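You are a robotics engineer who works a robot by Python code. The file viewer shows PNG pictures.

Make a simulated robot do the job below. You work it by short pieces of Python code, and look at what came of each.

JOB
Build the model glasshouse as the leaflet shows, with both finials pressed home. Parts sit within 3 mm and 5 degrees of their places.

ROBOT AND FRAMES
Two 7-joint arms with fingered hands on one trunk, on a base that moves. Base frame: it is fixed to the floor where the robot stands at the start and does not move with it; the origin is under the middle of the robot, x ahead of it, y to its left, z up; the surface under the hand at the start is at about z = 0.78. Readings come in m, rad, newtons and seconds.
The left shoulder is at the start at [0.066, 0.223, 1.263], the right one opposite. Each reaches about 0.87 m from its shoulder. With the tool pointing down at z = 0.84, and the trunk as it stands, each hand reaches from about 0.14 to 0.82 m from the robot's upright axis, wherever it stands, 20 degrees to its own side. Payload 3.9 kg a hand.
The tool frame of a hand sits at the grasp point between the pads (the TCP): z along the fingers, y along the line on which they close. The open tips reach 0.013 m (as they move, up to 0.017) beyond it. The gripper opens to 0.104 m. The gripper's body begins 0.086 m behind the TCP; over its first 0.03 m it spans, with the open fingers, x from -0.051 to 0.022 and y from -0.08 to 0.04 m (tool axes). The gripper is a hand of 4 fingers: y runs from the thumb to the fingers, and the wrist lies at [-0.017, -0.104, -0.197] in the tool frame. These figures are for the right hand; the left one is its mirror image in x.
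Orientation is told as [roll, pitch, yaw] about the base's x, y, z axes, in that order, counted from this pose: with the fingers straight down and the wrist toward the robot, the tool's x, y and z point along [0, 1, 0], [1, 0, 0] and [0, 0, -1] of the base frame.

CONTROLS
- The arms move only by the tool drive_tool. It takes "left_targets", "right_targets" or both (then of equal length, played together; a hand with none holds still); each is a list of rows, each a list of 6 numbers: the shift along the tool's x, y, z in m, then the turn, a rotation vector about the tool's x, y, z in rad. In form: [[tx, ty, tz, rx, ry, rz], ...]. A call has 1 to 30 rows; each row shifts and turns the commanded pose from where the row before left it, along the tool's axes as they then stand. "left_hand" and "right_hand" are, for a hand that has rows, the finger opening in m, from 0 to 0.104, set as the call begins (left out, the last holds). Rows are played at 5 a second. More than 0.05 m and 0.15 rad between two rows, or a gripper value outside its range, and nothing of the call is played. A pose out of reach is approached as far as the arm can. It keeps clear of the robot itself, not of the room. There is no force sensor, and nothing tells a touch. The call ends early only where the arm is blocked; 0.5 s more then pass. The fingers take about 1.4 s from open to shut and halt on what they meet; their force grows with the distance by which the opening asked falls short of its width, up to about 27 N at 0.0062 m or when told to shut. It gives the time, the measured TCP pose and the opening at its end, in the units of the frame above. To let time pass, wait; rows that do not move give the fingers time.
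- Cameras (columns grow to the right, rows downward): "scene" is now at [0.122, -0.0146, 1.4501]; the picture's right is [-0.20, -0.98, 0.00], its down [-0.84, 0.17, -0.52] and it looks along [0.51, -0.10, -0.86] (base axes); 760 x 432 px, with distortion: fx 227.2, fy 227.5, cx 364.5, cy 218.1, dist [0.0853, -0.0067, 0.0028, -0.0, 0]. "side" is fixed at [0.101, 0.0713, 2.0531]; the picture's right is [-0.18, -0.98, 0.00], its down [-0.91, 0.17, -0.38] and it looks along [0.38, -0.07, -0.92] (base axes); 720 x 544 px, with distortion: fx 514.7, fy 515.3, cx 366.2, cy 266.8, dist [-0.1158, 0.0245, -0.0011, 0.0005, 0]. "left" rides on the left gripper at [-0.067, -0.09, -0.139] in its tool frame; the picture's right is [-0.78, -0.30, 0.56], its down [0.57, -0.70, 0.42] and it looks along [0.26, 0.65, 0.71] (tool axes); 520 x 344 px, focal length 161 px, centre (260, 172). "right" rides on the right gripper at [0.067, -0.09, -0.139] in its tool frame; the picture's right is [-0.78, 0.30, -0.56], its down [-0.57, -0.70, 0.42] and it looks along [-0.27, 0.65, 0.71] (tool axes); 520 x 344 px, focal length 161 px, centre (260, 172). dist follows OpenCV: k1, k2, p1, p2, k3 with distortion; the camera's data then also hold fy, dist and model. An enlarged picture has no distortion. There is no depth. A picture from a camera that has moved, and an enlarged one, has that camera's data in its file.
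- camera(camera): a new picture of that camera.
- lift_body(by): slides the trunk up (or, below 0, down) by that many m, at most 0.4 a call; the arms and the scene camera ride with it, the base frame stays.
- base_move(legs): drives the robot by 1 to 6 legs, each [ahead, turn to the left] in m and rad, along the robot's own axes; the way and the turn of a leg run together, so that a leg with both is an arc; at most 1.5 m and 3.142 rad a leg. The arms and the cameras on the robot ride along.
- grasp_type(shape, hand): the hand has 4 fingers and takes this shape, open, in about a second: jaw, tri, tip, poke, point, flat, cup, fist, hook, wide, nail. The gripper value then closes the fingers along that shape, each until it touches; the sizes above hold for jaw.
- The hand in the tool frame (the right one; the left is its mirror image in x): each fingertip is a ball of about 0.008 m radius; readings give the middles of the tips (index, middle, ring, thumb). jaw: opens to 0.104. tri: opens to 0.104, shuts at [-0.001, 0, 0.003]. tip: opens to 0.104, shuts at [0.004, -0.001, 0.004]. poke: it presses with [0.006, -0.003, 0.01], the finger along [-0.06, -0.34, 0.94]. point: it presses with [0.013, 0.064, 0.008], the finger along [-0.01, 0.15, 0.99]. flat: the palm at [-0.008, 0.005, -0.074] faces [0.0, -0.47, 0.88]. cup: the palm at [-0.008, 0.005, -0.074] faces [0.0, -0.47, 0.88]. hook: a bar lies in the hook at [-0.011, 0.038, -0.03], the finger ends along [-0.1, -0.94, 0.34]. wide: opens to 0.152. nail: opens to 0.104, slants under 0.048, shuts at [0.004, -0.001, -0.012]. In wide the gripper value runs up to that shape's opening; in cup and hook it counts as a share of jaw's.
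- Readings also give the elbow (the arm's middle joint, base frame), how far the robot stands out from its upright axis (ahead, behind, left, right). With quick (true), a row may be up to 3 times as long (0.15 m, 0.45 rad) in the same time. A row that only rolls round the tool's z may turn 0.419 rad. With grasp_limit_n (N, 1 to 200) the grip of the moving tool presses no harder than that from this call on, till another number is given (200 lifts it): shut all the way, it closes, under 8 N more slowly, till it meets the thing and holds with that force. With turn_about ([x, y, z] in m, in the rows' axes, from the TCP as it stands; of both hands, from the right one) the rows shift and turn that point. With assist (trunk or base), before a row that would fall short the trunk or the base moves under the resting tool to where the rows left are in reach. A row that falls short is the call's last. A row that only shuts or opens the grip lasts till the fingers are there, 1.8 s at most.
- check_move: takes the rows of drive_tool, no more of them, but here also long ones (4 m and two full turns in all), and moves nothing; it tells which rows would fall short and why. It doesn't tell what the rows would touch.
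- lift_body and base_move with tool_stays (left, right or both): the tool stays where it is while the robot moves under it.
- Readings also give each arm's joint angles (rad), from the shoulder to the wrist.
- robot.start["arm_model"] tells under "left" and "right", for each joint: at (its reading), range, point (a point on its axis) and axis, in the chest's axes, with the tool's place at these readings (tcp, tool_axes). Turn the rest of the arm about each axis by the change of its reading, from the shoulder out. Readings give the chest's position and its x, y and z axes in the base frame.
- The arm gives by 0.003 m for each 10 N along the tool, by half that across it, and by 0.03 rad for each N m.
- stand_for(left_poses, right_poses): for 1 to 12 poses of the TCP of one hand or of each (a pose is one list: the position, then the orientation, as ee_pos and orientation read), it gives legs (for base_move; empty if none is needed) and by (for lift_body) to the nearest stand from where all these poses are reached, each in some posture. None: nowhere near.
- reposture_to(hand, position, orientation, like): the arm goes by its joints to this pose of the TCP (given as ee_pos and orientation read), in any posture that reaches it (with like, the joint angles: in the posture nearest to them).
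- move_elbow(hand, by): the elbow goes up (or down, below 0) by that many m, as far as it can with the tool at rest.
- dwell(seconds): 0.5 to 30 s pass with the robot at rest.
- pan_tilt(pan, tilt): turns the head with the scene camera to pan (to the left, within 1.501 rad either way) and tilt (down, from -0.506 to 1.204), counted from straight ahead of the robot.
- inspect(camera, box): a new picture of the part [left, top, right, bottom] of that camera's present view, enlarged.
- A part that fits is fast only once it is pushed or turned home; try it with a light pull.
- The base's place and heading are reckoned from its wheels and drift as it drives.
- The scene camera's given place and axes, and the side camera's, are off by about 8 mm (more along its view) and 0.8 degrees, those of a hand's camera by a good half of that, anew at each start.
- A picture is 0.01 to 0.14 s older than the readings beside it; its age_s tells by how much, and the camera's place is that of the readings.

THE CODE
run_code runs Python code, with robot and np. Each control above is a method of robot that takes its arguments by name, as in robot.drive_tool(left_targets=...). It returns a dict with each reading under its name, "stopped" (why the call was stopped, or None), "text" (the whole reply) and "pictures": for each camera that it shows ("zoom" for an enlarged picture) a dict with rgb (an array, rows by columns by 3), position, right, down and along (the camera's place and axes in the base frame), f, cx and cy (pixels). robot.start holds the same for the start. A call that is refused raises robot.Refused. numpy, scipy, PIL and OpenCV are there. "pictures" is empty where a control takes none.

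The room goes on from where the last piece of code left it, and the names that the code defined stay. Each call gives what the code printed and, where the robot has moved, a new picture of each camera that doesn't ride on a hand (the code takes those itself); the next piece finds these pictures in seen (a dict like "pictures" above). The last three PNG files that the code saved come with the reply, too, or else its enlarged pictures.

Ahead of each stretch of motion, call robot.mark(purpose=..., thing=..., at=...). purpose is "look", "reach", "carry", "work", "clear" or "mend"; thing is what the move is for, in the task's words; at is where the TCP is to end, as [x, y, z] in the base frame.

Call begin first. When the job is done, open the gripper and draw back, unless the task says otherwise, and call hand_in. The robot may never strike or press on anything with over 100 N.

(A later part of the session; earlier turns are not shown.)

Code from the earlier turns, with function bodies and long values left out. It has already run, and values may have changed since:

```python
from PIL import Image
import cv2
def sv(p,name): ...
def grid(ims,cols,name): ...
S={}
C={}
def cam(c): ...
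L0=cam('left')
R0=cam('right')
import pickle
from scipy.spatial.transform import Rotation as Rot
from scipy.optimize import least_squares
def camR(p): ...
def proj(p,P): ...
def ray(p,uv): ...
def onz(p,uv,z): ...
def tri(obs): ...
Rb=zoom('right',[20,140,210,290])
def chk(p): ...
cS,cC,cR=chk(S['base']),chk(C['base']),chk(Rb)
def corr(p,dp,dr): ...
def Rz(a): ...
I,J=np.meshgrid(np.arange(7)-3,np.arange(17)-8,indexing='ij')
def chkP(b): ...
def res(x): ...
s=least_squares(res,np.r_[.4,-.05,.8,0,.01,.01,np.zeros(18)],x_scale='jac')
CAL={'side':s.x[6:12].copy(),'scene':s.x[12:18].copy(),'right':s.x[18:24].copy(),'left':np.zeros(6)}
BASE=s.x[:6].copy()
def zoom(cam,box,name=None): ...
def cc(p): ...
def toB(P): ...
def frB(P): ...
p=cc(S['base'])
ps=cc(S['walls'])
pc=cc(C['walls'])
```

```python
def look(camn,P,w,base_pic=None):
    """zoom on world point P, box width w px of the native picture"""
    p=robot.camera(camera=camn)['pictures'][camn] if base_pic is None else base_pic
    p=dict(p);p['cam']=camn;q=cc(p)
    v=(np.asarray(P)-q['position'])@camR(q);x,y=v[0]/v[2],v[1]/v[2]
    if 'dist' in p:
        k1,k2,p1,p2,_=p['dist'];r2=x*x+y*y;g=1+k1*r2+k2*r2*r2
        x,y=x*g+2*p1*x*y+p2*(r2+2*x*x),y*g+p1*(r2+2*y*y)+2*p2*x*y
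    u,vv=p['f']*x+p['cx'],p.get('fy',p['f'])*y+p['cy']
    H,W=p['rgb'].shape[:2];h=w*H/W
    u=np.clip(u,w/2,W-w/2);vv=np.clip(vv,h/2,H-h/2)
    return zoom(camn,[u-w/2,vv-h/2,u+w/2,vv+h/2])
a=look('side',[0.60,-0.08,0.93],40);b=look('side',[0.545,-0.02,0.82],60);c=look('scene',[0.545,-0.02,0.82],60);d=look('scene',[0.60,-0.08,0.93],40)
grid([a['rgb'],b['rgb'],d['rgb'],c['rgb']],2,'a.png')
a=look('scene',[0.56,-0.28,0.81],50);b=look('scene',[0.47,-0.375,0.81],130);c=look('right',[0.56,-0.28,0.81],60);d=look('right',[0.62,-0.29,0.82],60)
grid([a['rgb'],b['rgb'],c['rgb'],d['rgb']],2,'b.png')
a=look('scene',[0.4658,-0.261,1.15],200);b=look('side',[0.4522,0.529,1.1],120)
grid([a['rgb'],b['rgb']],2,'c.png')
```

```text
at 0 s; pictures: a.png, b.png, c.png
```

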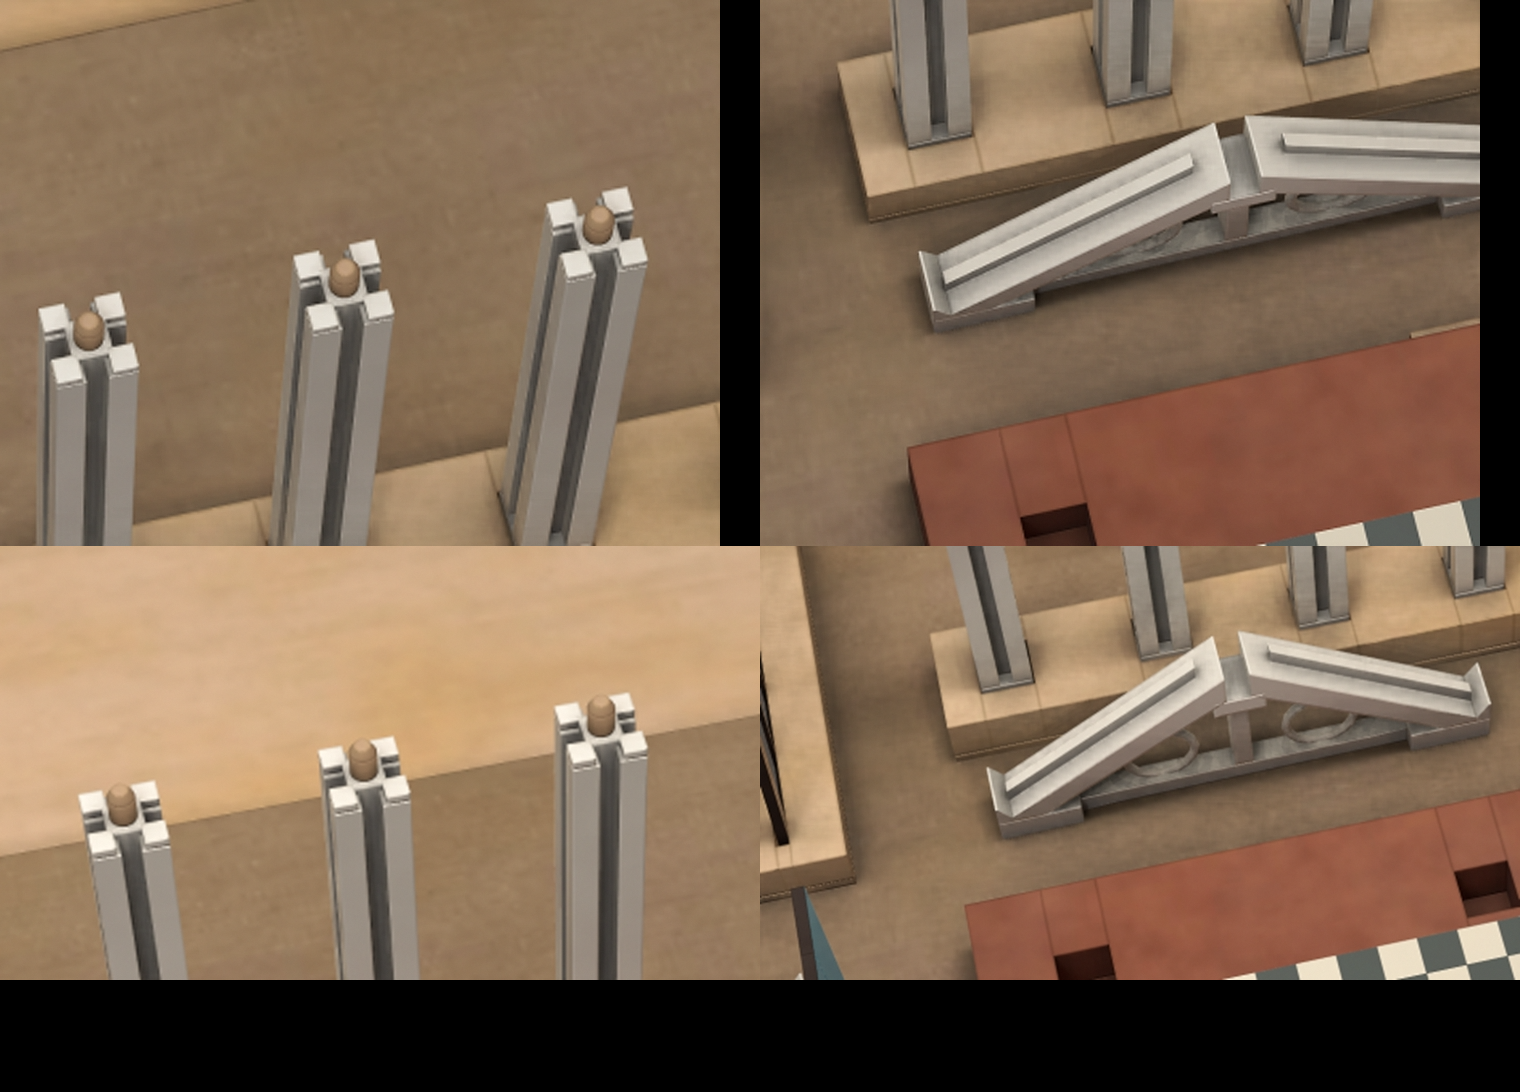

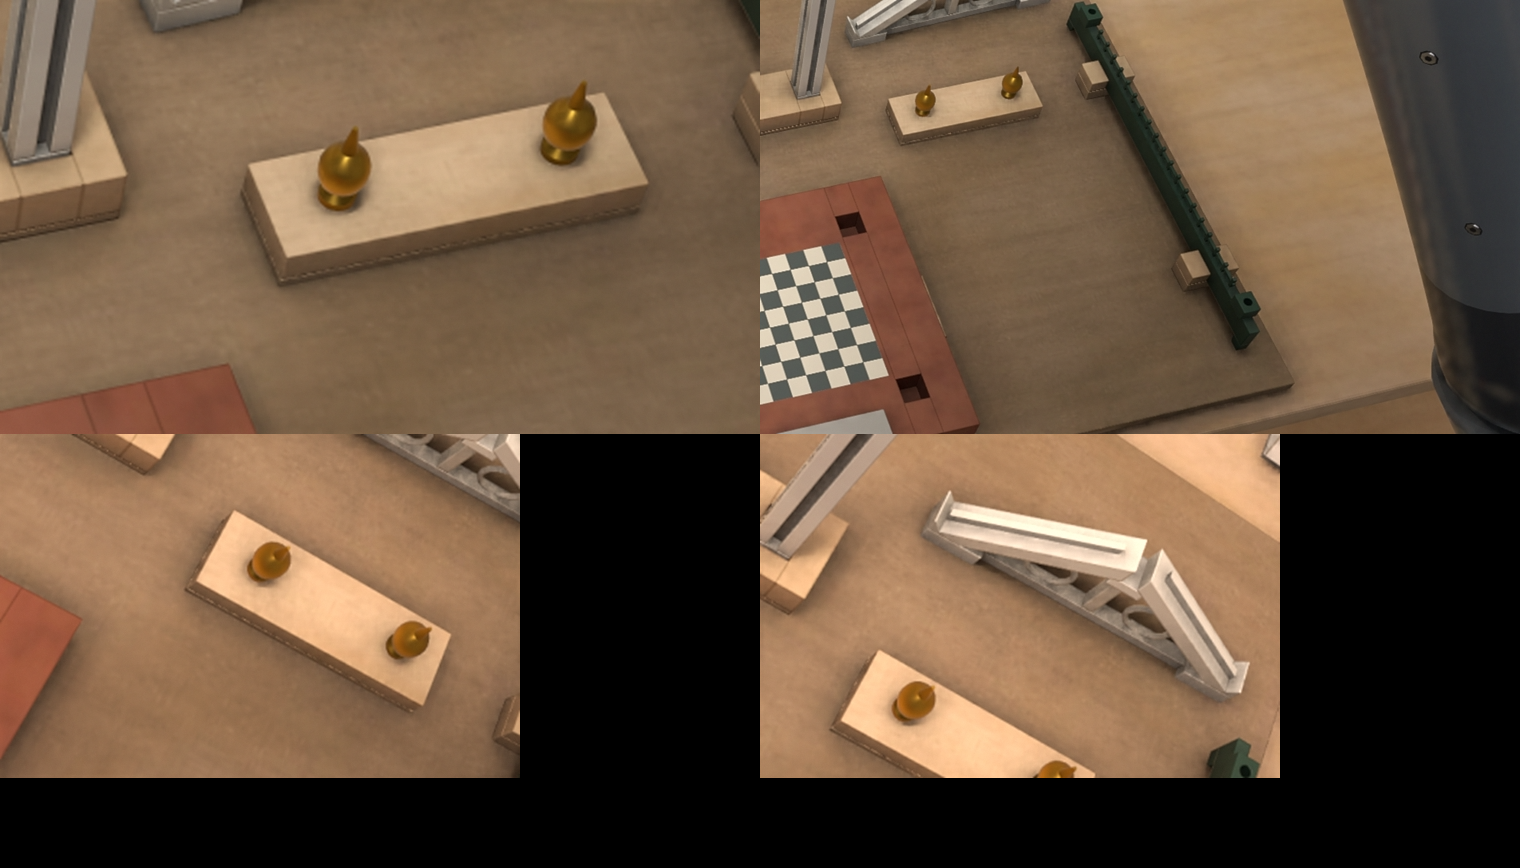

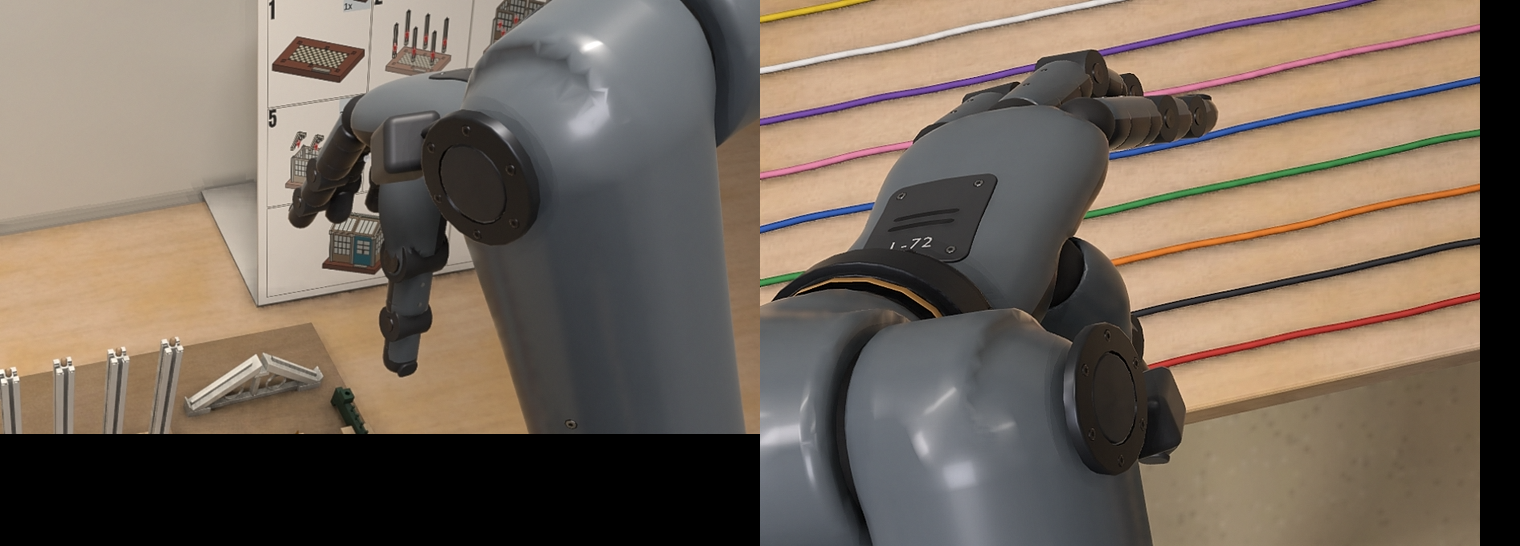

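```python
R00=np.array([[0,1,0],[1,0,0],[0,0,-1.]]).T
def RofO(o): return Rot.from_euler('xyz',o).as_matrix()@R00
def OofR(R): return Rot.from_matrix(R@R00.T).as_euler('xyz')
ST={'last':robot.start}
CMD={h:[np.array(robot.start[h+'_ee_pos']),RofO(robot.start[h+'_orientation'])] for h in ('left','right')}
def meas(h,r=None):
    r=r or ST['last']; return np.array(r[h+'_ee_pos']),RofO(r[h+'_orientation'])
def plan(h,wps,v=0.04,w=0.13,rad=0.02,vend=None,start=None):
    """wps: list of (pos, R or None). Rounded polyline, eased. returns list of poses"""
    p0,Rr=start or CMD[h]
    P=[np.array(p0)];Rs=[Rr]
    for p,R in wps: P.append(np.array(p,float));Rs.append(Rs[-1] if R is None else R)
    # dense samples
    D=[];Q=[];T=[0]
    for k in range(len(P)-1):
        d=np.linalg.norm(P[k+1]-P[k]);rv=Rot.from_matrix(Rs[k].T@Rs[k+1]).as_rotvec();a=np.linalg.norm(rv)
        L=max(d,a*v/w,1e-5);n=max(2,int(L/0.0005))
        for t in np.arange(n)/n:
            D.append(P[k]+(P[k+1]-P[k])*t);Q.append(Rot.from_matrix(Rs[0].T@Rs[k]@Rot.from_rotvec(rv*t).as_matrix()).as_rotvec());T.append(T[-1]+L/n)
    D.append(P[-1]);Q.append(Rot.from_matrix(Rs[0].T@Rs[-1]).as_rotvec())
    D=np.array(D);Q=np.array(Q);T=np.array(T)
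    m=int(rad/0.0005)
    if len(P)>2 and m>0:
        X=np.c_[D,Q];cs=np.vstack([np.zeros(6),np.cumsum(X,0)]);Y=X.copy()
        for i in range(len(X)):
            k=min(m,i,len(X)-1-i);Y[i]=(cs[i+k+1]-cs[i-k])/(2*k+1)
        D,Q=Y[:,:3],Y[:,3:]
    L=T[-1];n=1
    while True:
        i=np.arange(n)+1.0
        prof=np.minimum(1,np.minimum(i/2.5,(n+1-i)/3.0))
        if (L*prof/prof.sum()).max()<=v: break
        n+=1
    ss=np.cumsum(L*prof/prof.sum())
    return [(np.array([np.interp(s_,T,D[:,j]) for j in range(3)]),Rs[0]@Rot.from_rotvec([np.interp(s_,T,Q[:,j]) for j in range(3)]).as_matrix()) for s_ in ss]
def rows_of(h,poses,start=None):
    p,R=start or CMD[h];rows=[]
    for q,Q in poses:
        rows.append([float(x) for x in np.r_[R.T@(q-p),Rot.from_matrix(R.T@Q).as_rotvec()]]);p,R=q,Q
    return rows
def rep(h,r=None):
    r=r or ST['last'];p,R=meas(h,r)
    print(h,'t',r['clock'],'pos',p,'ori',np.array(r[h+'_orientation']),'err mm',np.round(1e3*(p-CMD[h][0]),1),'w',r[h+'_grip_width'],'stop',r['stopped'])
def play(d,hand={},quiet=False,**kw):
    n=max(len(v) for v in d.values())
    d={h:v+[v[-1]]*(n-len(v)) for h,v in d.items()}
    for k in range(0,n,30):
        a=dict(kw)
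        for h,v in d.items():
            a[h+'_targets']=rows_of(h,v[k:k+30])
            if hand.get(h) is not None: a[h+'_hand']=float(hand[h])
        r=robot.drive_tool(**a);ST['last']=r
        for h,v in d.items(): CMD[h]=[v[k:k+30][-1][0].copy(),v[k:k+30][-1][1].copy()]
        if r['stopped']:
            print('STOPPED',r['text'])
            for h in d: CMD[h]=list(meas(h,r))
            break
    if not quiet:
        for h in d: rep(h,r)
    return r
def move(h,wps,op=None,v=0.04,w=0.13,rad=0.02,**kw):
    return play({h:plan(h,wps,v,w,rad)},{h:op},**kw)
def grip(h,op,**kw):
    return play({h:[tuple(CMD[h])]},{h:op},**kw)
def chkmove(h,wps):
    r=robot.check_move(**{h+'_targets':rows_of(h,[(np.array(p,float),R) for p,R in wps])}); print(r['text'][:600]); return r
yw=BASE[3]
Y=lambda a,roll=0,pitch=0: Rz(yw)@RofO([roll,pitch,a])
chkmove('right',[([0.604,-0.21,0.975],Y(0)),([0.604,-0.21,0.91],Y(0)),([0.395,-0.21,0.95],Y(0)),([0.395,-0.21,0.91],Y(0)),([0.596,0.01,0.91],Y(0)),([0.386,-0.0,0.91],Y(0)),([0.49,-0.0,0.91],Y(0))])
chkmove('right',[([0.44,-0.21,1.05],Y(np.pi/2)),([0.44,-0.21,0.91],Y(np.pi/2)),([0.44,0,0.91],Y(np.pi/2)),([0.41,0.19,0.91],Y(np.pi/2)),([0.57,0.19,0.85],Y(np.pi/2)),([0.47,-0.37,0.81],Y(np.pi/2))])
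chkmove('left',[([0.41,0.19,1.0],Y(-np.pi/2)),([0.41,0.19,0.91],Y(-np.pi/2)),([0.44,0,1.03],Y(-np.pi/2)),([0.44,-0.21,1.03],Y(-np.pi/2)),([0.44,-0.21,0.91],Y(-np.pi/2)),([0.39,-0.16,0.91],Y(0)),([0.5,-0.16,1.03],Y(0)),([0.57,0.19,0.85],Y(-np.pi/2))])
```

```text
every row is in reach
right fingertips at the last pose, as now bent (base frame): [[0.548, 0.014, 0.907], [0.55, -0.009, 0.906], [0.55, -0.033, 0.91], [0.43, -0.002, 0.909]]
every row is in reach
right fingertips at the last pose, as now bent (base frame): [[0.455, -0.311, 0.806], [0.478, -0.31, 0.805], [0.502, -0.31, 0.809], [0.472, -0.43, 0.808]]
every row is in reach
left fingertips at the last pose, as now bent (base frame): [[0.56, 0.132, 0.847], [0.583, 0.132, 0.846], [0.607, 0.133, 0.85], [0.568, 0.251, 0.849]]
at 0 s; pictures: scene, side
```

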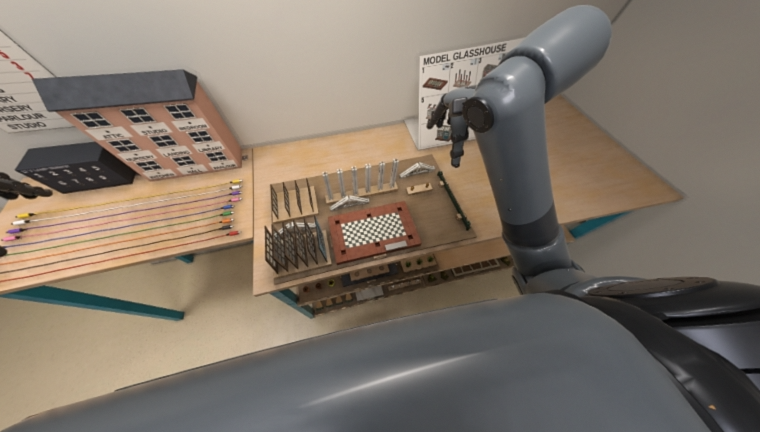

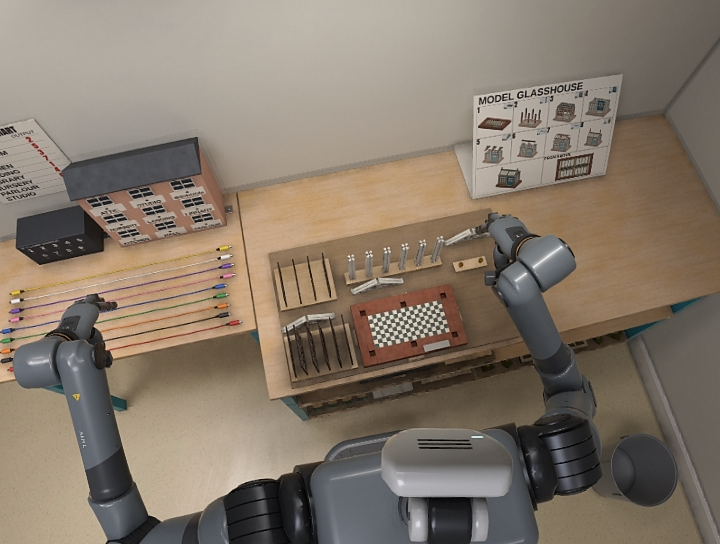

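```python
def mosaic(camn,box,nx,ny,F):
    l,t,r_,b=box;w=(r_-l)/nx;h=(b-t)/ny;Z=[]
    for i in range(nx):
        for j in range(ny):
            Z.append(zoom(camn,[max(l+i*w-3,0),max(t+j*h-3,0),l+(i+1)*w+3,t+(j+1)*h+3]))
    ext=np.array([[(0-z['cx'])/z['f'],(0-z['cy'])/z['f'],(z['rgb'].shape[1]-z['cx'])/z['f'],(z['rgb'].shape[0]-z['cy'])/z['f']] for z in Z])
    x0,y0=ext[:,:2].min(0);x1,y1=ext[:,2:].max(0)
    W,H=int((x1-x0)*F),int((y1-y0)*F);cx,cy=-x0*F,-y0*F
    acc=np.zeros((H,W,3),np.float32);wt=np.zeros((H,W),np.float32)
    for z in Z:
        k=F/z['f'];M=np.array([[k,0,(0.5-z['cx'])*k+cx-0.5],[0,k,(0.5-z['cy'])*k+cy-0.5]])
        h_,w_=z['rgb'].shape[:2]
        m=np.minimum.outer(np.minimum(np.arange(h_),np.arange(h_)[::-1]),np.minimum(np.arange(w_),np.arange(w_)[::-1])).astype(np.float32).clip(0,20)
        mm=cv2.warpAffine(m,M,(W,H));acc+=cv2.warpAffine(z['rgb'],M,(W,H),flags=cv2.INTER_CUBIC,borderMode=cv2.BORDER_REPLICATE)*mm[...,None];wt+=mm
    q=dict(Z[0]);q.update(rgb=(acc/np.maximum(wt,1e-3)[...,None]).clip(0,255).astype(np.uint8),f=F,cx=cx,cy=cy)
    return q
MS=mosaic('side',[262,200,520,396],3,3,4000)
MC=mosaic('scene',[256,148,484,292],3,3,2200)
MR=mosaic('right',[2,40,290,320],4,5,900)
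pickle.dump((MS,MC,MR),open('mos.pkl','wb'))
print(MS['rgb'].shape,MC['rgb'].shape,MR['rgb'].shape)
# leaflet place
ps=robot.start['pictures']['side']
lf=zoom('side',[440,65,640,210]);
r=robot.mark(purpose='reach',thing='post 1',at=[0.604,-0.214,0.975])
r=robot.grasp_type(shape='tip',hand='right');ST['last']=r
print(r['right_fingertips'],r['right_grip_width'])
r=move('right',[([0.604,-0.214,1.0],Y(0)),([0.604,-0.214,0.972],None)],op=0.036)
print(r['text'])
R1=cam('right');R1['cam']='right'
Image.fromarray(cv2.resize(R1['rgb'],None,fx=2,fy=2)).save('a.png')
```

```text
(1594, 2105, 3) (1436, 2357, 3) (1602, 1685, 3)
[[0.0113, 0.058, 0.003], [-0.011, -0.0026, -0.0411], [-0.0298, -0.0066, -0.0511], [0.0003, -0.0608, 0.0005]] 0.098
right t 2.8 pos [ 0.6045 -0.2144  0.9699] ori [-0.002  0.002  0.034] err mm [ 0.5 -0.4 -2.1] w 0.0352 stop None
clock: 2.8
left_ee_pos: [0.4522, 0.529, 1.0676]
left_orientation: [0.0, -0.002, -0.001]
left_grip_width: 0.1037
left_shape: jaw
left_fingertips: [[-0.0121, 0.0593, 0.0032], [0.0101, 0.0601, 0.0038], [0.0348, 0.0597, 0.0001], [0.0006, -0.0604, 0.001]]
left_joint angles: [-0.206, 0.939, 0.581, 2.033, 1.087, -1.449, 0.021]
left_elbow: [0.0438, 0.465, 1.1008]
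right_ee_pos: [0.6045, -0.2144, 0.9699]
right_orientation: [-0.002, 0.002, 0.034]
right_grip_width: 0.0352
right_shape: tip
right_fingertips: [[0.0097, 0.0249, 0.0042], [-0.0111, -0.0034, -0.0453], [-0.0303, -0.0073, -0.0543], [0.0004, -0.0266, 0.0031]]
right_joint angles: [0.335, 0.449, -0.298, 1.899, 0.283, -1.457, 0.466]
right_elbow: [0.1958, -0.3319, 1.0211]
right joints allow a turn about the tool's z of: [1.745, -3.665]
trunk travel left (down, up): [-0.715, 0.225]
robot x, y, heading: [-0.0006, -0.0013, 0.002]
stands out: [0.654, 0.235, 0.582, 0.406]
chest position: [0.0003, -0.0002, 1.2619]
chest axes: [[1.0, 0.0, 0.0], [0.0, 1.0, 0.0001], [0.0, -0.0001, 1.0]]
head pan, tilt: [-0.202, 1.028]
at 3 s; pictures: scene, side, a.png
```

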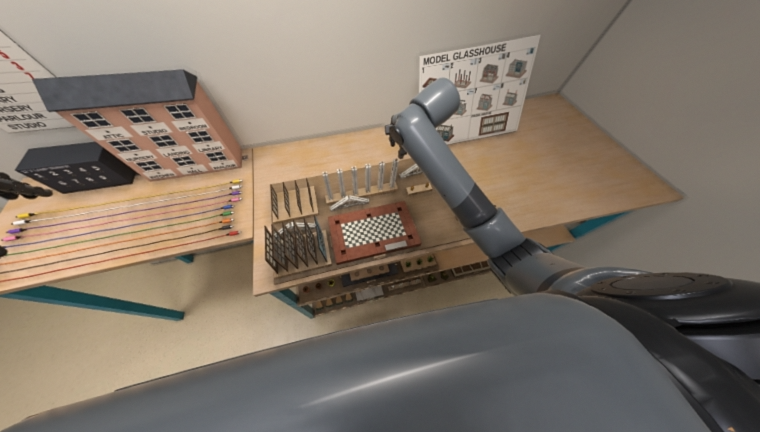

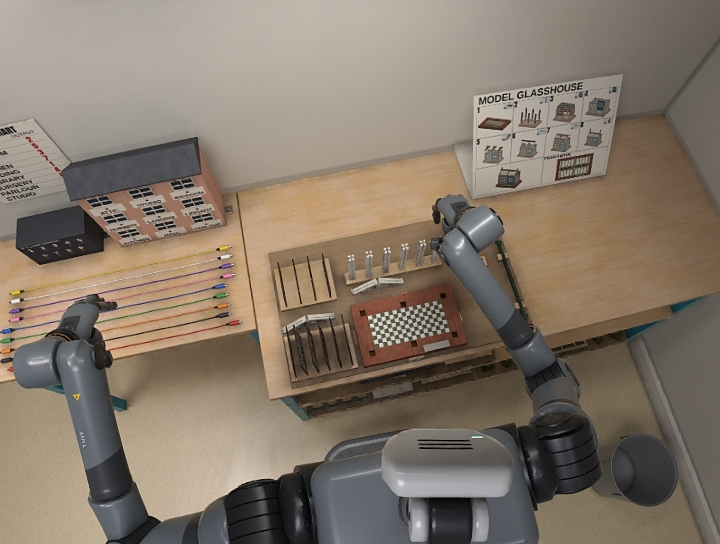

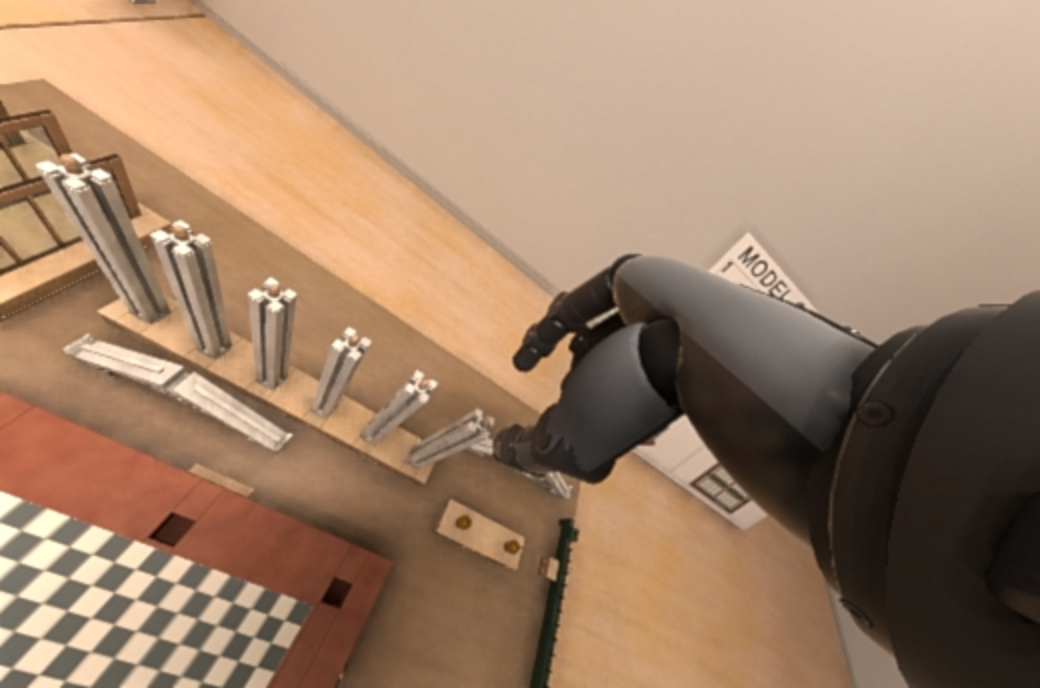

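```python
def rectify(q,P0,ex,ey,nx,ny,res):
    """image of the plane P0+ex*a+ey*b, a,b centred; pixel size res"""
    a=(np.arange(nx)-(nx-1)/2)*res;b=(np.arange(ny)-(ny-1)/2)*res
    P=np.asarray(P0)+a[None,:,None]*np.asarray(ex)+b[:,None,None]*np.asarray(ey)
    uv=(proj(q,P.reshape(-1,3))-0.5).reshape(ny,nx,2).astype(np.float32)
    return cv2.remap(q['rgb'],uv[...,0],uv[...,1],cv2.INTER_CUBIC)
def corners(p,q=None):
    """checker corners in picture p -> list (index, xn, yn)"""
    q=q or cc(p);res=0.00025;Rb_=Rz(BASE[3]);nx,ny=420,840
    im=rectify(q,BASE[:3],Rb_[:,0],Rb_[:,1],nx,ny,res);g=cv2.cvtColor(im,cv2.COLOR_RGB2GRAY).astype(np.float32)
    out=[];k=14
    T=np.sign(np.outer(np.arange(-k,k+1),np.arange(-k,k+1))).astype(np.float32)
    M=cv2.matchTemplate(g,T,cv2.TM_CCOEFF_NORMED)
    for n,(i,j) in enumerate(zip(I.ravel(),J.ravel())):
        u=int(round(i*BASE[4]/res+(nx-1)/2));v=int(round(j*BASE[5]/res+(ny-1)/2));s_=19
        W=M[v-k-s_:v-k+s_+1,u-k-s_:u-k+s_+1]*(SGN*(-1)**((i+j)%2))
        a,b=np.unravel_index(W.argmax(),W.shape)
        if W.max()<0.85: continue
        c=np.array([[[u-s_+b,v-s_+a]]],np.float32)
        c2=cv2.cornerSubPix(g,c.copy(),(11,11),(-1,-1),(3,50,1e-3))[0,0]
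        if np.abs(c2-c[0,0]).max()>2: continue
        P=BASE[:3]+Rb_[:,0]*(c2[0]-(nx-1)/2)*res+Rb_[:,1]*(c2[1]-(ny-1)/2)*res
        uv=proj(q,P)[0]
        if uv.min()<6 or uv[0]>q['rgb'].shape[1]-6 or uv[1]>q['rgb'].shape[0]-6: continue
        out.append((n,(uv[0]-q['cx'])/q['f'],(uv[1]-q['cy'])/q['f']))
    return np.array(out).reshape(-1,3)
for SGN in (1,-1):
    print(SGN,len(corners(MS)))
    if len(corners(MS))>100: break
MR1=mosaic('right',[3,200,200,341],2,2,700)
VIEWS=[]
def addview(p,cs=None):
    cs=corners(p) if cs is None else cs
    v={k:p[k] for k in p if k!='rgb'};v['cs']=cs;VIEWS.append(v);return len(cs)
print([addview(m) for m in (MS,MC,MR,MR1)])
def nproj(q,P):
    v=(P-q['position'])@camR(q);return v[:,:2]/v[:,2:]
EXTRA=[]
def bundle(verbose=True):
    global BASE
    cams=['side','scene','right','left'];sig={'side':(.006,.010),'scene':(.006,.010),'right':(.003,.005),'left':(.003,.005)}
    def res(x):
        r=[];P=chkP(x[:6]);E={c:x[6+6*k:12+6*k] for k,c in enumerate(cams)}
        for c in cams: r+=[E[c][:3]/sig[c][0],E[c][3:]/sig[c][1]]
        for k,v in enumerate(VIEWS):
            e=E[v['cam']];n=x[30+6*k:36+6*k]
            q=corr(corr(v,e[:3],e[3:]),n[:3],n[3:])
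            sp,sr=(0.0005,0.002) if v['cam'] in('left','right') else (0.0003,0.0005)
            cs=v['cs'];d=np.linalg.norm(q['position']-x[:3])
            r+=[((nproj(q,P[cs[:,0].astype(int)])-cs[:,1:])*d/0.0001).ravel(),n[:3]/sp,n[3:]/sr]
        for f in EXTRA: r.append(f(E,x[:6]))
        return np.concatenate(r)
    x0=np.r_[BASE,np.concatenate([CAL[c] for c in cams]),np.zeros(6*len(VIEWS))]
    s=least_squares(res,x0,x_scale='jac',loss='soft_l1',f_scale=2)
    BASE=s.x[:6].copy()
    for k,c in enumerate(cams): CAL[c]=s.x[6+6*k:12+6*k].copy()
    sd=np.sqrt(np.diag(np.linalg.inv(s.jac.T@s.jac)))
    if verbose:
        print('BASE',BASE[:4],BASE[4:]*1e3,'sd',sd[:4],'rms',np.sqrt(np.mean(s.fun**2)))
        for k,c in enumerate(cams): print(c,CAL[c],sd[6+6*k:12+6*k])
    return s
s=bundle()
a=look('right',[0.604,-0.21,0.96],80);b=look('scene',[0.604,-0.21,0.96],50)
def drawtips(p,h,q=None,r=None):
    q=q or cc(p);im=p['rgb'].copy();r=r or ST['last'];t,R=meas(h,r)
    for f in r[h+'_fingertips']:
        P=t+R@np.array(f);uv=proj(q,P)[0]-0.5;d=(P-q['position'])@q['along']
        cv2.circle(im,(int(uv[0]*16),int(uv[1]*16)),int(16*q['f']*0.008/d),(0,255,0),1,cv2.LINE_AA,4)
    return im
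grid([cv2.resize(drawtips(a,'right'),None,fx=1.4,fy=1.4),drawtips(b,'right')],2,'a.png')
```

```text
1 0
-1 119
[119, 119, 119, 47]
BASE [ 0.4418 -0.1063  0.8168  0.0413] [10.5702 10.482 ] sd [0.0027 0.0027 0.0034 0.0035] rms 0.6553062470159045
side [-0.0072  0.0002  0.0122  0.0066  0.0112 -0.0019] [0.0034 0.0031 0.0042 0.0017 0.0022 0.0033]
scene [ 0.0063 -0.0024  0.0009 -0.0137 -0.0104 -0.001 ] [0.0028 0.0026 0.003  0.0012 0.0021 0.0031]
right [ 0.0001  0.     -0.0028 -0.0006  0.0009 -0.0027] [0.0026 0.0026 0.003  0.0024 0.0022 0.0027]
left [ 0. -0. -0.  0.  0.  0.] [0.003 0.003 0.003 0.005 0.005 0.005]
at 3 s; pictures: a.png
```

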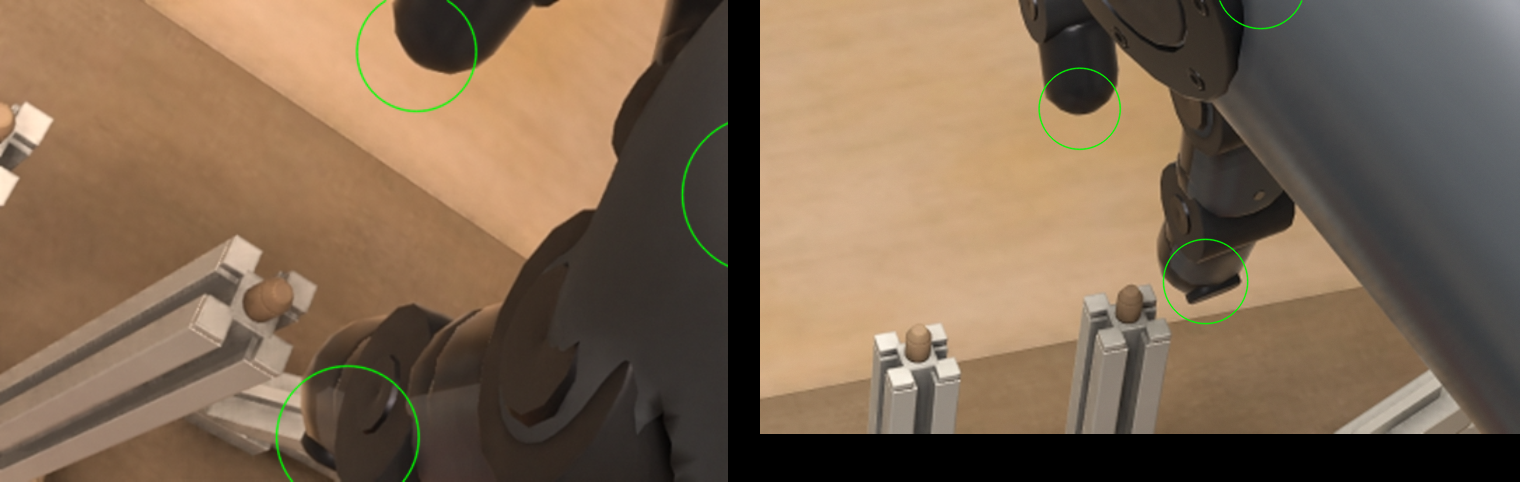

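```python
def tipW(h,k,r=None):
    r=r or ST['last'];t,R=meas(h,r);return t+R@np.array(r[h+'_fingertips'][k])
def ticks(im,step=50,scale=1):
    im=cv2.resize(im,None,fx=scale,fy=scale,interpolation=cv2.INTER_CUBIC) if scale!=1 else im.copy()
    H,W=im.shape[:2]
    for x in range(0,int(W/scale),step):
        for y in range(0,int(H/scale),step):
            cv2.drawMarker(im,(int(x*scale),int(y*scale)),(0,255,255),cv2.MARKER_CROSS,5,1)
    return im
def gam(im,g=0.55): return (255*(im/255.)**g).astype(np.uint8)
Ti=look('right',tipW('right',0),50);Tt=look('right',tipW('right',3),50);Ts=look('scene',(tipW('right',0)+tipW('right',3))/2,45)
Tsd=look('side',tipW('right',0),60)
grid([gam(drawtips(x,'right')) for x in (Ti,Tt,Ts,Tsd)],2,'a.png')
for x in (Ti,Tt,Ts,Tsd): print(x['f'],proj(cc(x),[tipW('right',0),tipW('right',3)]))
```

```text
1669.4 [[259.822  172.2862]
 [181.0939 612.4694]]
1669.4 [[ 338.822  -268.4138]
 [ 260.0939  171.7694]]
3814.9 [[312.0523 123.2657]
 [450.0005 312.5917]]
6116.7 [[358.6797 273.8596]
 [476.9046 491.1353]]
at 3 s; pictures: a.png
```

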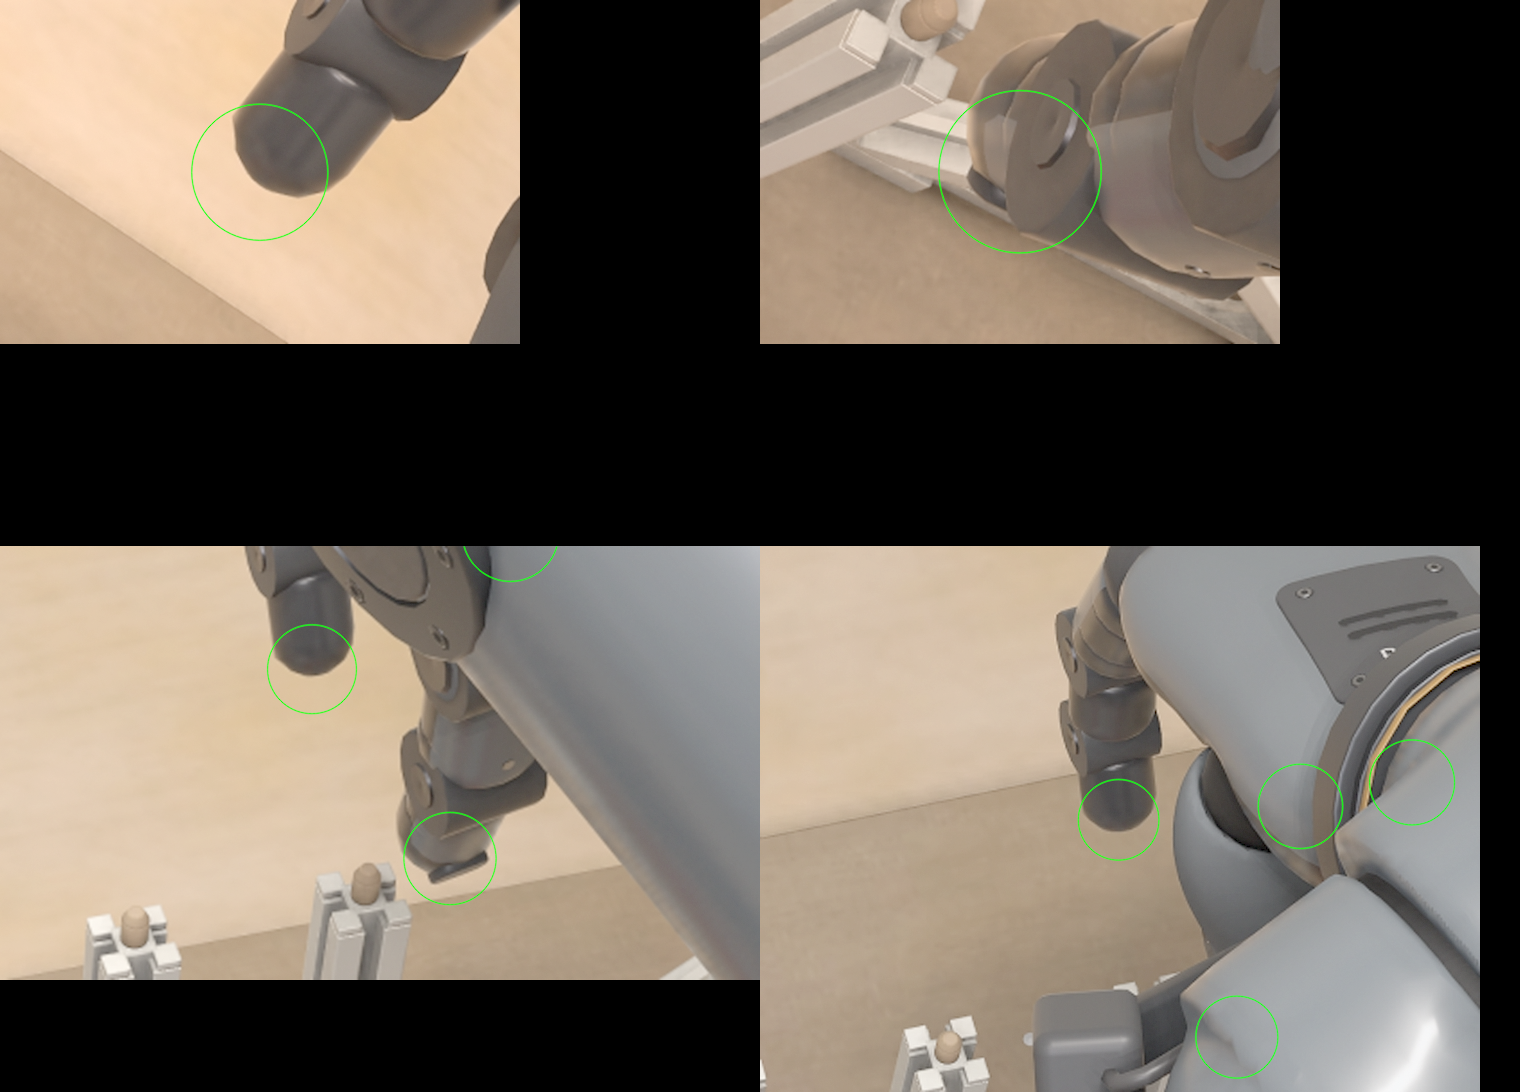

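```python
TIPOBS=[]
def addtip(p,uv,P,sig=0.0006):
    v={k:p[k] for k in p if k!='rgb'};TIPOBS.append((v,np.array([(uv[0]-p['cx'])/p['f'],(uv[1]-p['cy'])/p['f']]),np.array(P),sig))
addtip(Ti,(296,134),tipW('right',0));addtip(Ts,(312,88),tipW('right',0));addtip(Tsd,(358.5,249),tipW('right',0))
addtip(Ts,(446,277),tipW('right',3),0.001);addtip(Tt,(293,130),tipW('right',3),0.0015)
def ftip(E,b):
    r=[]
    for v,n,P,sg in TIPOBS:
        e=E[v['cam']];q=corr(v,e[:3],e[3:]);r.append((nproj(q,P[None])[0]-n)*np.linalg.norm(P-q['position'])/sg)
    return np.concatenate(r)
EXTRA[:]=[ftip]
s=bundle();print(ftip(CAL,BASE))
ps=cc(S['posts']);pc=cc(C['posts'])
for a,b in [((66,225),(89,164)),((175,202),(194,144)),((282,179),(299,125)),((390,157),(402,105)),((496,135),(504,86)),((602,114),(605,67))]:
    X,e=tri([(ps,a),(pc,b)]);print(X,toB(X),e)
P6=X
PA=look('right',P6-[0,0,0.003],45);PB=look('scene',P6-[0,0,0.003],25);PC=look('right',P6-[0,0,0.125],45);PD=look('scene',P6-[0,0,0.125],25)
grid([ticks(x['rgb']) for x in (PA,PB,PC,PD)],2,'a.png')
```

```text
BASE [ 0.4383 -0.106   0.8118  0.0409] [10.5794 10.4918] sd [0.0013 0.0009 0.002  0.0032] rms 0.6578114365294302
side [-0.0072  0.0044  0.0144  0.0061  0.0114 -0.0014] [0.0028 0.0022 0.0039 0.0017 0.002  0.003 ]
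scene [ 0.0065  0.0029  0.0028 -0.014  -0.0101 -0.0006] [0.0019 0.0011 0.0025 0.0012 0.002  0.0028]
right [-0.0037  0.0043 -0.0017 -0.001   0.0008 -0.0023] [0.0006 0.0006 0.002  0.0023 0.0021 0.0026]
left [-0. -0.  0. -0. -0.  0.] [0.003 0.003 0.003 0.005 0.005 0.005]
[-0.5194  0.2894 -0.3697  0.1947  0.0501 -0.1964  0.5922  0.0366  0.4615  0.0477]
[0.5891 0.0097 0.9336] [0.1553 0.1094 0.1218] [0.00026708650650280827, 0.0002670865065028314]
[ 0.5908 -0.0339  0.934 ] [0.1552 0.0658 0.1222] [1.187833595966744e-05, 1.1878335959686505e-05]
[ 0.5936 -0.0778  0.9325] [0.1563 0.0218 0.1207] [0.00017474693612363562, 0.00017474693612365088]
[ 0.5946 -0.1216  0.9338] [ 0.1555 -0.022   0.122 ] [6.08242355863721e-05, 6.0824235586355185e-05]
[ 0.5964 -0.1654  0.9338] [ 0.1555 -0.0658  0.1221] [0.00022158391391577994, 0.00022158391391579297]
[ 0.5973 -0.209   0.935 ] [ 0.1546 -0.1094  0.1232] [0.0003306453527453835, 0.0003306453527453339]
at 3 s; pictures: a.png
```

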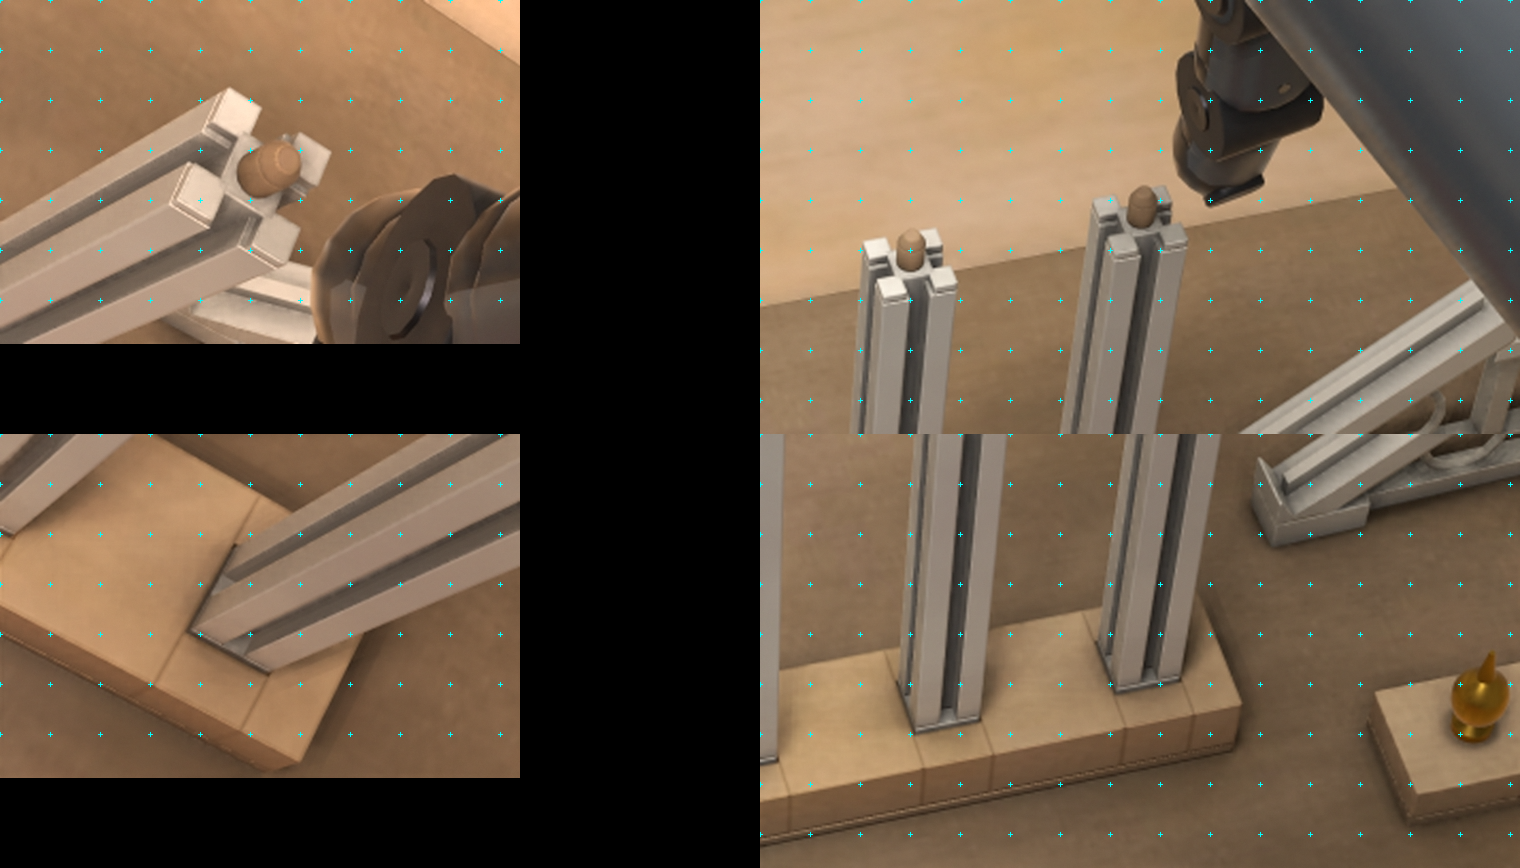

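```python
for nm,a,b,pa,pb in [('peg',(283,158),(383,194),PA,PB),('nl',(172,200),(352,255),PA,PB),('nr',(287,262),(428,244),PA,PB),('fl',(229,88),(332,201),PA,PB),('bnl',(193,195),(356,256),PC,PD),('bnr',(270,238),(421,244),PC,PD),('rackcorner top',(303,326),(482,269),PC,PD)]:
    X,e=tri([(cc(pa),a),(cc(pb),b)]);print(nm,X,toB(X)*1e3,np.round(e[0]*1e3,2))
def topview(p,cB,nx,ny,res,q=None):
    Rb_=Rz(BASE[3]);return rectify(q or cc(p),frB(cB),-Rb_[:,1],-Rb_[:,0],nx,ny,res)
ims=[]
for p in (MS,MC):
  for x in (0.0525,-0.0525):
    for y in (0.105,0,-0.105):
        im=topview(p,[x,y,0],240,240,0.0001)
        cv2.rectangle(im,(50,50),(189,189),(0,255,0),1);ims.append(im)
grid(ims,6,'a.png')
# mat height, from its corners
pm=cc(MS);pc=cc(MC)
Hn=look('right',frB([0.0525,-0.105,0]),40);Hm=look('right',frB([0.0525,0,0]),50)
grid([gam(ticks(x['rgb'])) for x in (Hn,Hm)],2,'b.png')
```

```text
peg [ 0.5972 -0.2087  0.9378] [ 154.4765 -109.1331  125.9911] 0.1
nl [ 0.5891 -0.2015  0.932 ] [ 146.7428 -101.5985  120.2143] 0.04
nr [ 0.592  -0.2171  0.9287] [ 148.9498 -117.3085  116.9493] 0.16
fl [ 0.6043 -0.202   0.9305] [ 161.8564 -102.6841  118.6762] 0.09
bnl [ 0.5902 -0.2022  0.8074] [ 147.7792 -102.3548   -4.4394] 0.11
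bnr [ 0.5905 -0.2162  0.8074] [ 147.5527 -116.3112   -4.4394] 0.11
rackcorner top [ 0.5826 -0.2276  0.806 ] [ 139.1223 -127.399    -5.8024] 0.07
at 3 s; pictures: a.png, b.png
```

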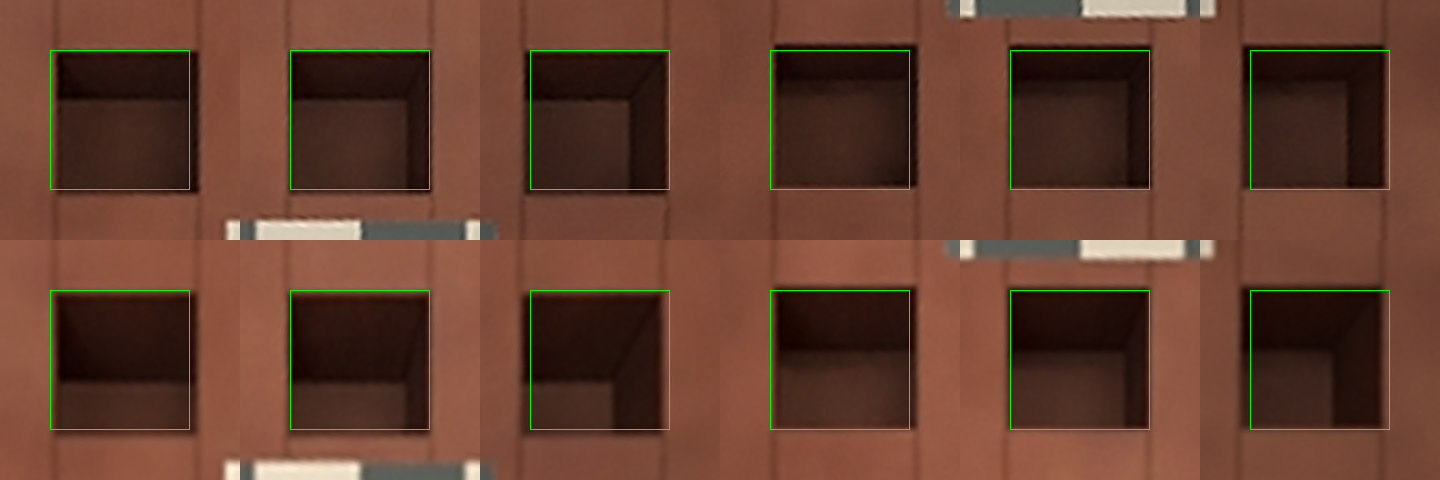

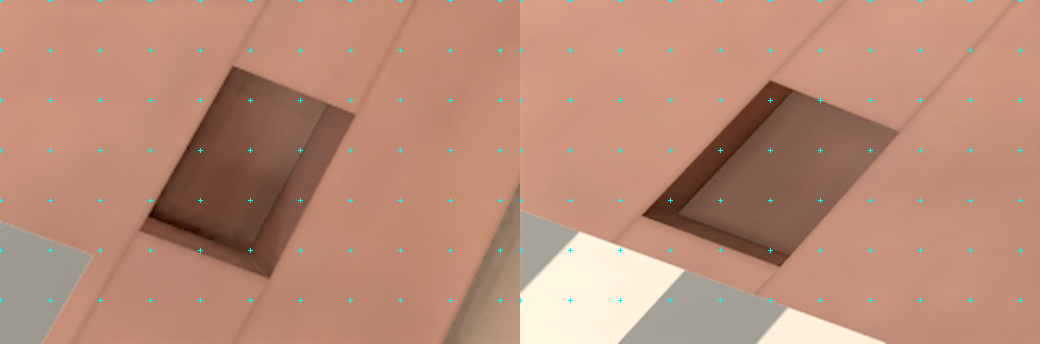

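```python
ERR={h:[np.zeros(3),np.zeros(3)] for h in ('left','right')}
def upd(h,g=0.6):
    p,R=meas(h);ERR[h][0]+=g*(p-CMD[h][0]-ERR[h][0]);ERR[h][1]+=g*(Rot.from_matrix(R@CMD[h][1].T).as_rotvec()-ERR[h][1])
def go(h,wps,op=None,g=0.6,**kw):
    W=[(np.asarray(p)-ERR[h][0],None if R is None else Rot.from_rotvec(-ERR[h][1]).as_matrix()@R) for p,R in wps]
    r=move(h,W,op,**kw)
    if not r['stopped'] and g: upd(h,g)
    return r
upd('right',0.8)
def Y(a,roll=0,pitch=0): return Rz(BASE[3])@RofO([roll,pitch,a])
HX,HY=0.0522,0.1043
RP=Y(np.radians(-16));OFFP=np.array([0.0045,-0.001,0.004])
g=frB([0.1545,-0.1092,0.100])-RP@OFFP
robot.mark(purpose='reach',thing='post 1',at=g.tolist())
r=go('right',[(g+[0,0,0.04],RP),(g,RP)],op=0.028,v=0.025,rad=0.01)
print(r['right_fingertips'],[toB(tipW('right',k))*1e3 for k in (0,3)])
P=frB([0.1545,-0.1092,0.105])
a=look('right',P,70);b=look('scene',P,30)
grid([cv2.resize(gam(drawtips(a,'right')),None,fx=1.4,fy=1.4),gam(drawtips(b,'right'))],2,'a.png')
```

```text
right t 4.3 pos [ 0.5964 -0.2131  0.9181] ori [ 0.006  0.004 -0.232] err mm [-0.3 -0.   0.6] w 0.0307 stop None
[[0.0089, 0.0214, 0.004], [-0.0106, -0.003, -0.0443], [-0.0303, -0.0073, -0.0543], [-0.0004, -0.0234, 0.0035]] [array([ 176.5409, -110.6488,  102.2773]), array([ 130.8934, -107.535 ,  102.9007])]
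at 4 s; pictures: scene, side, a.png
```

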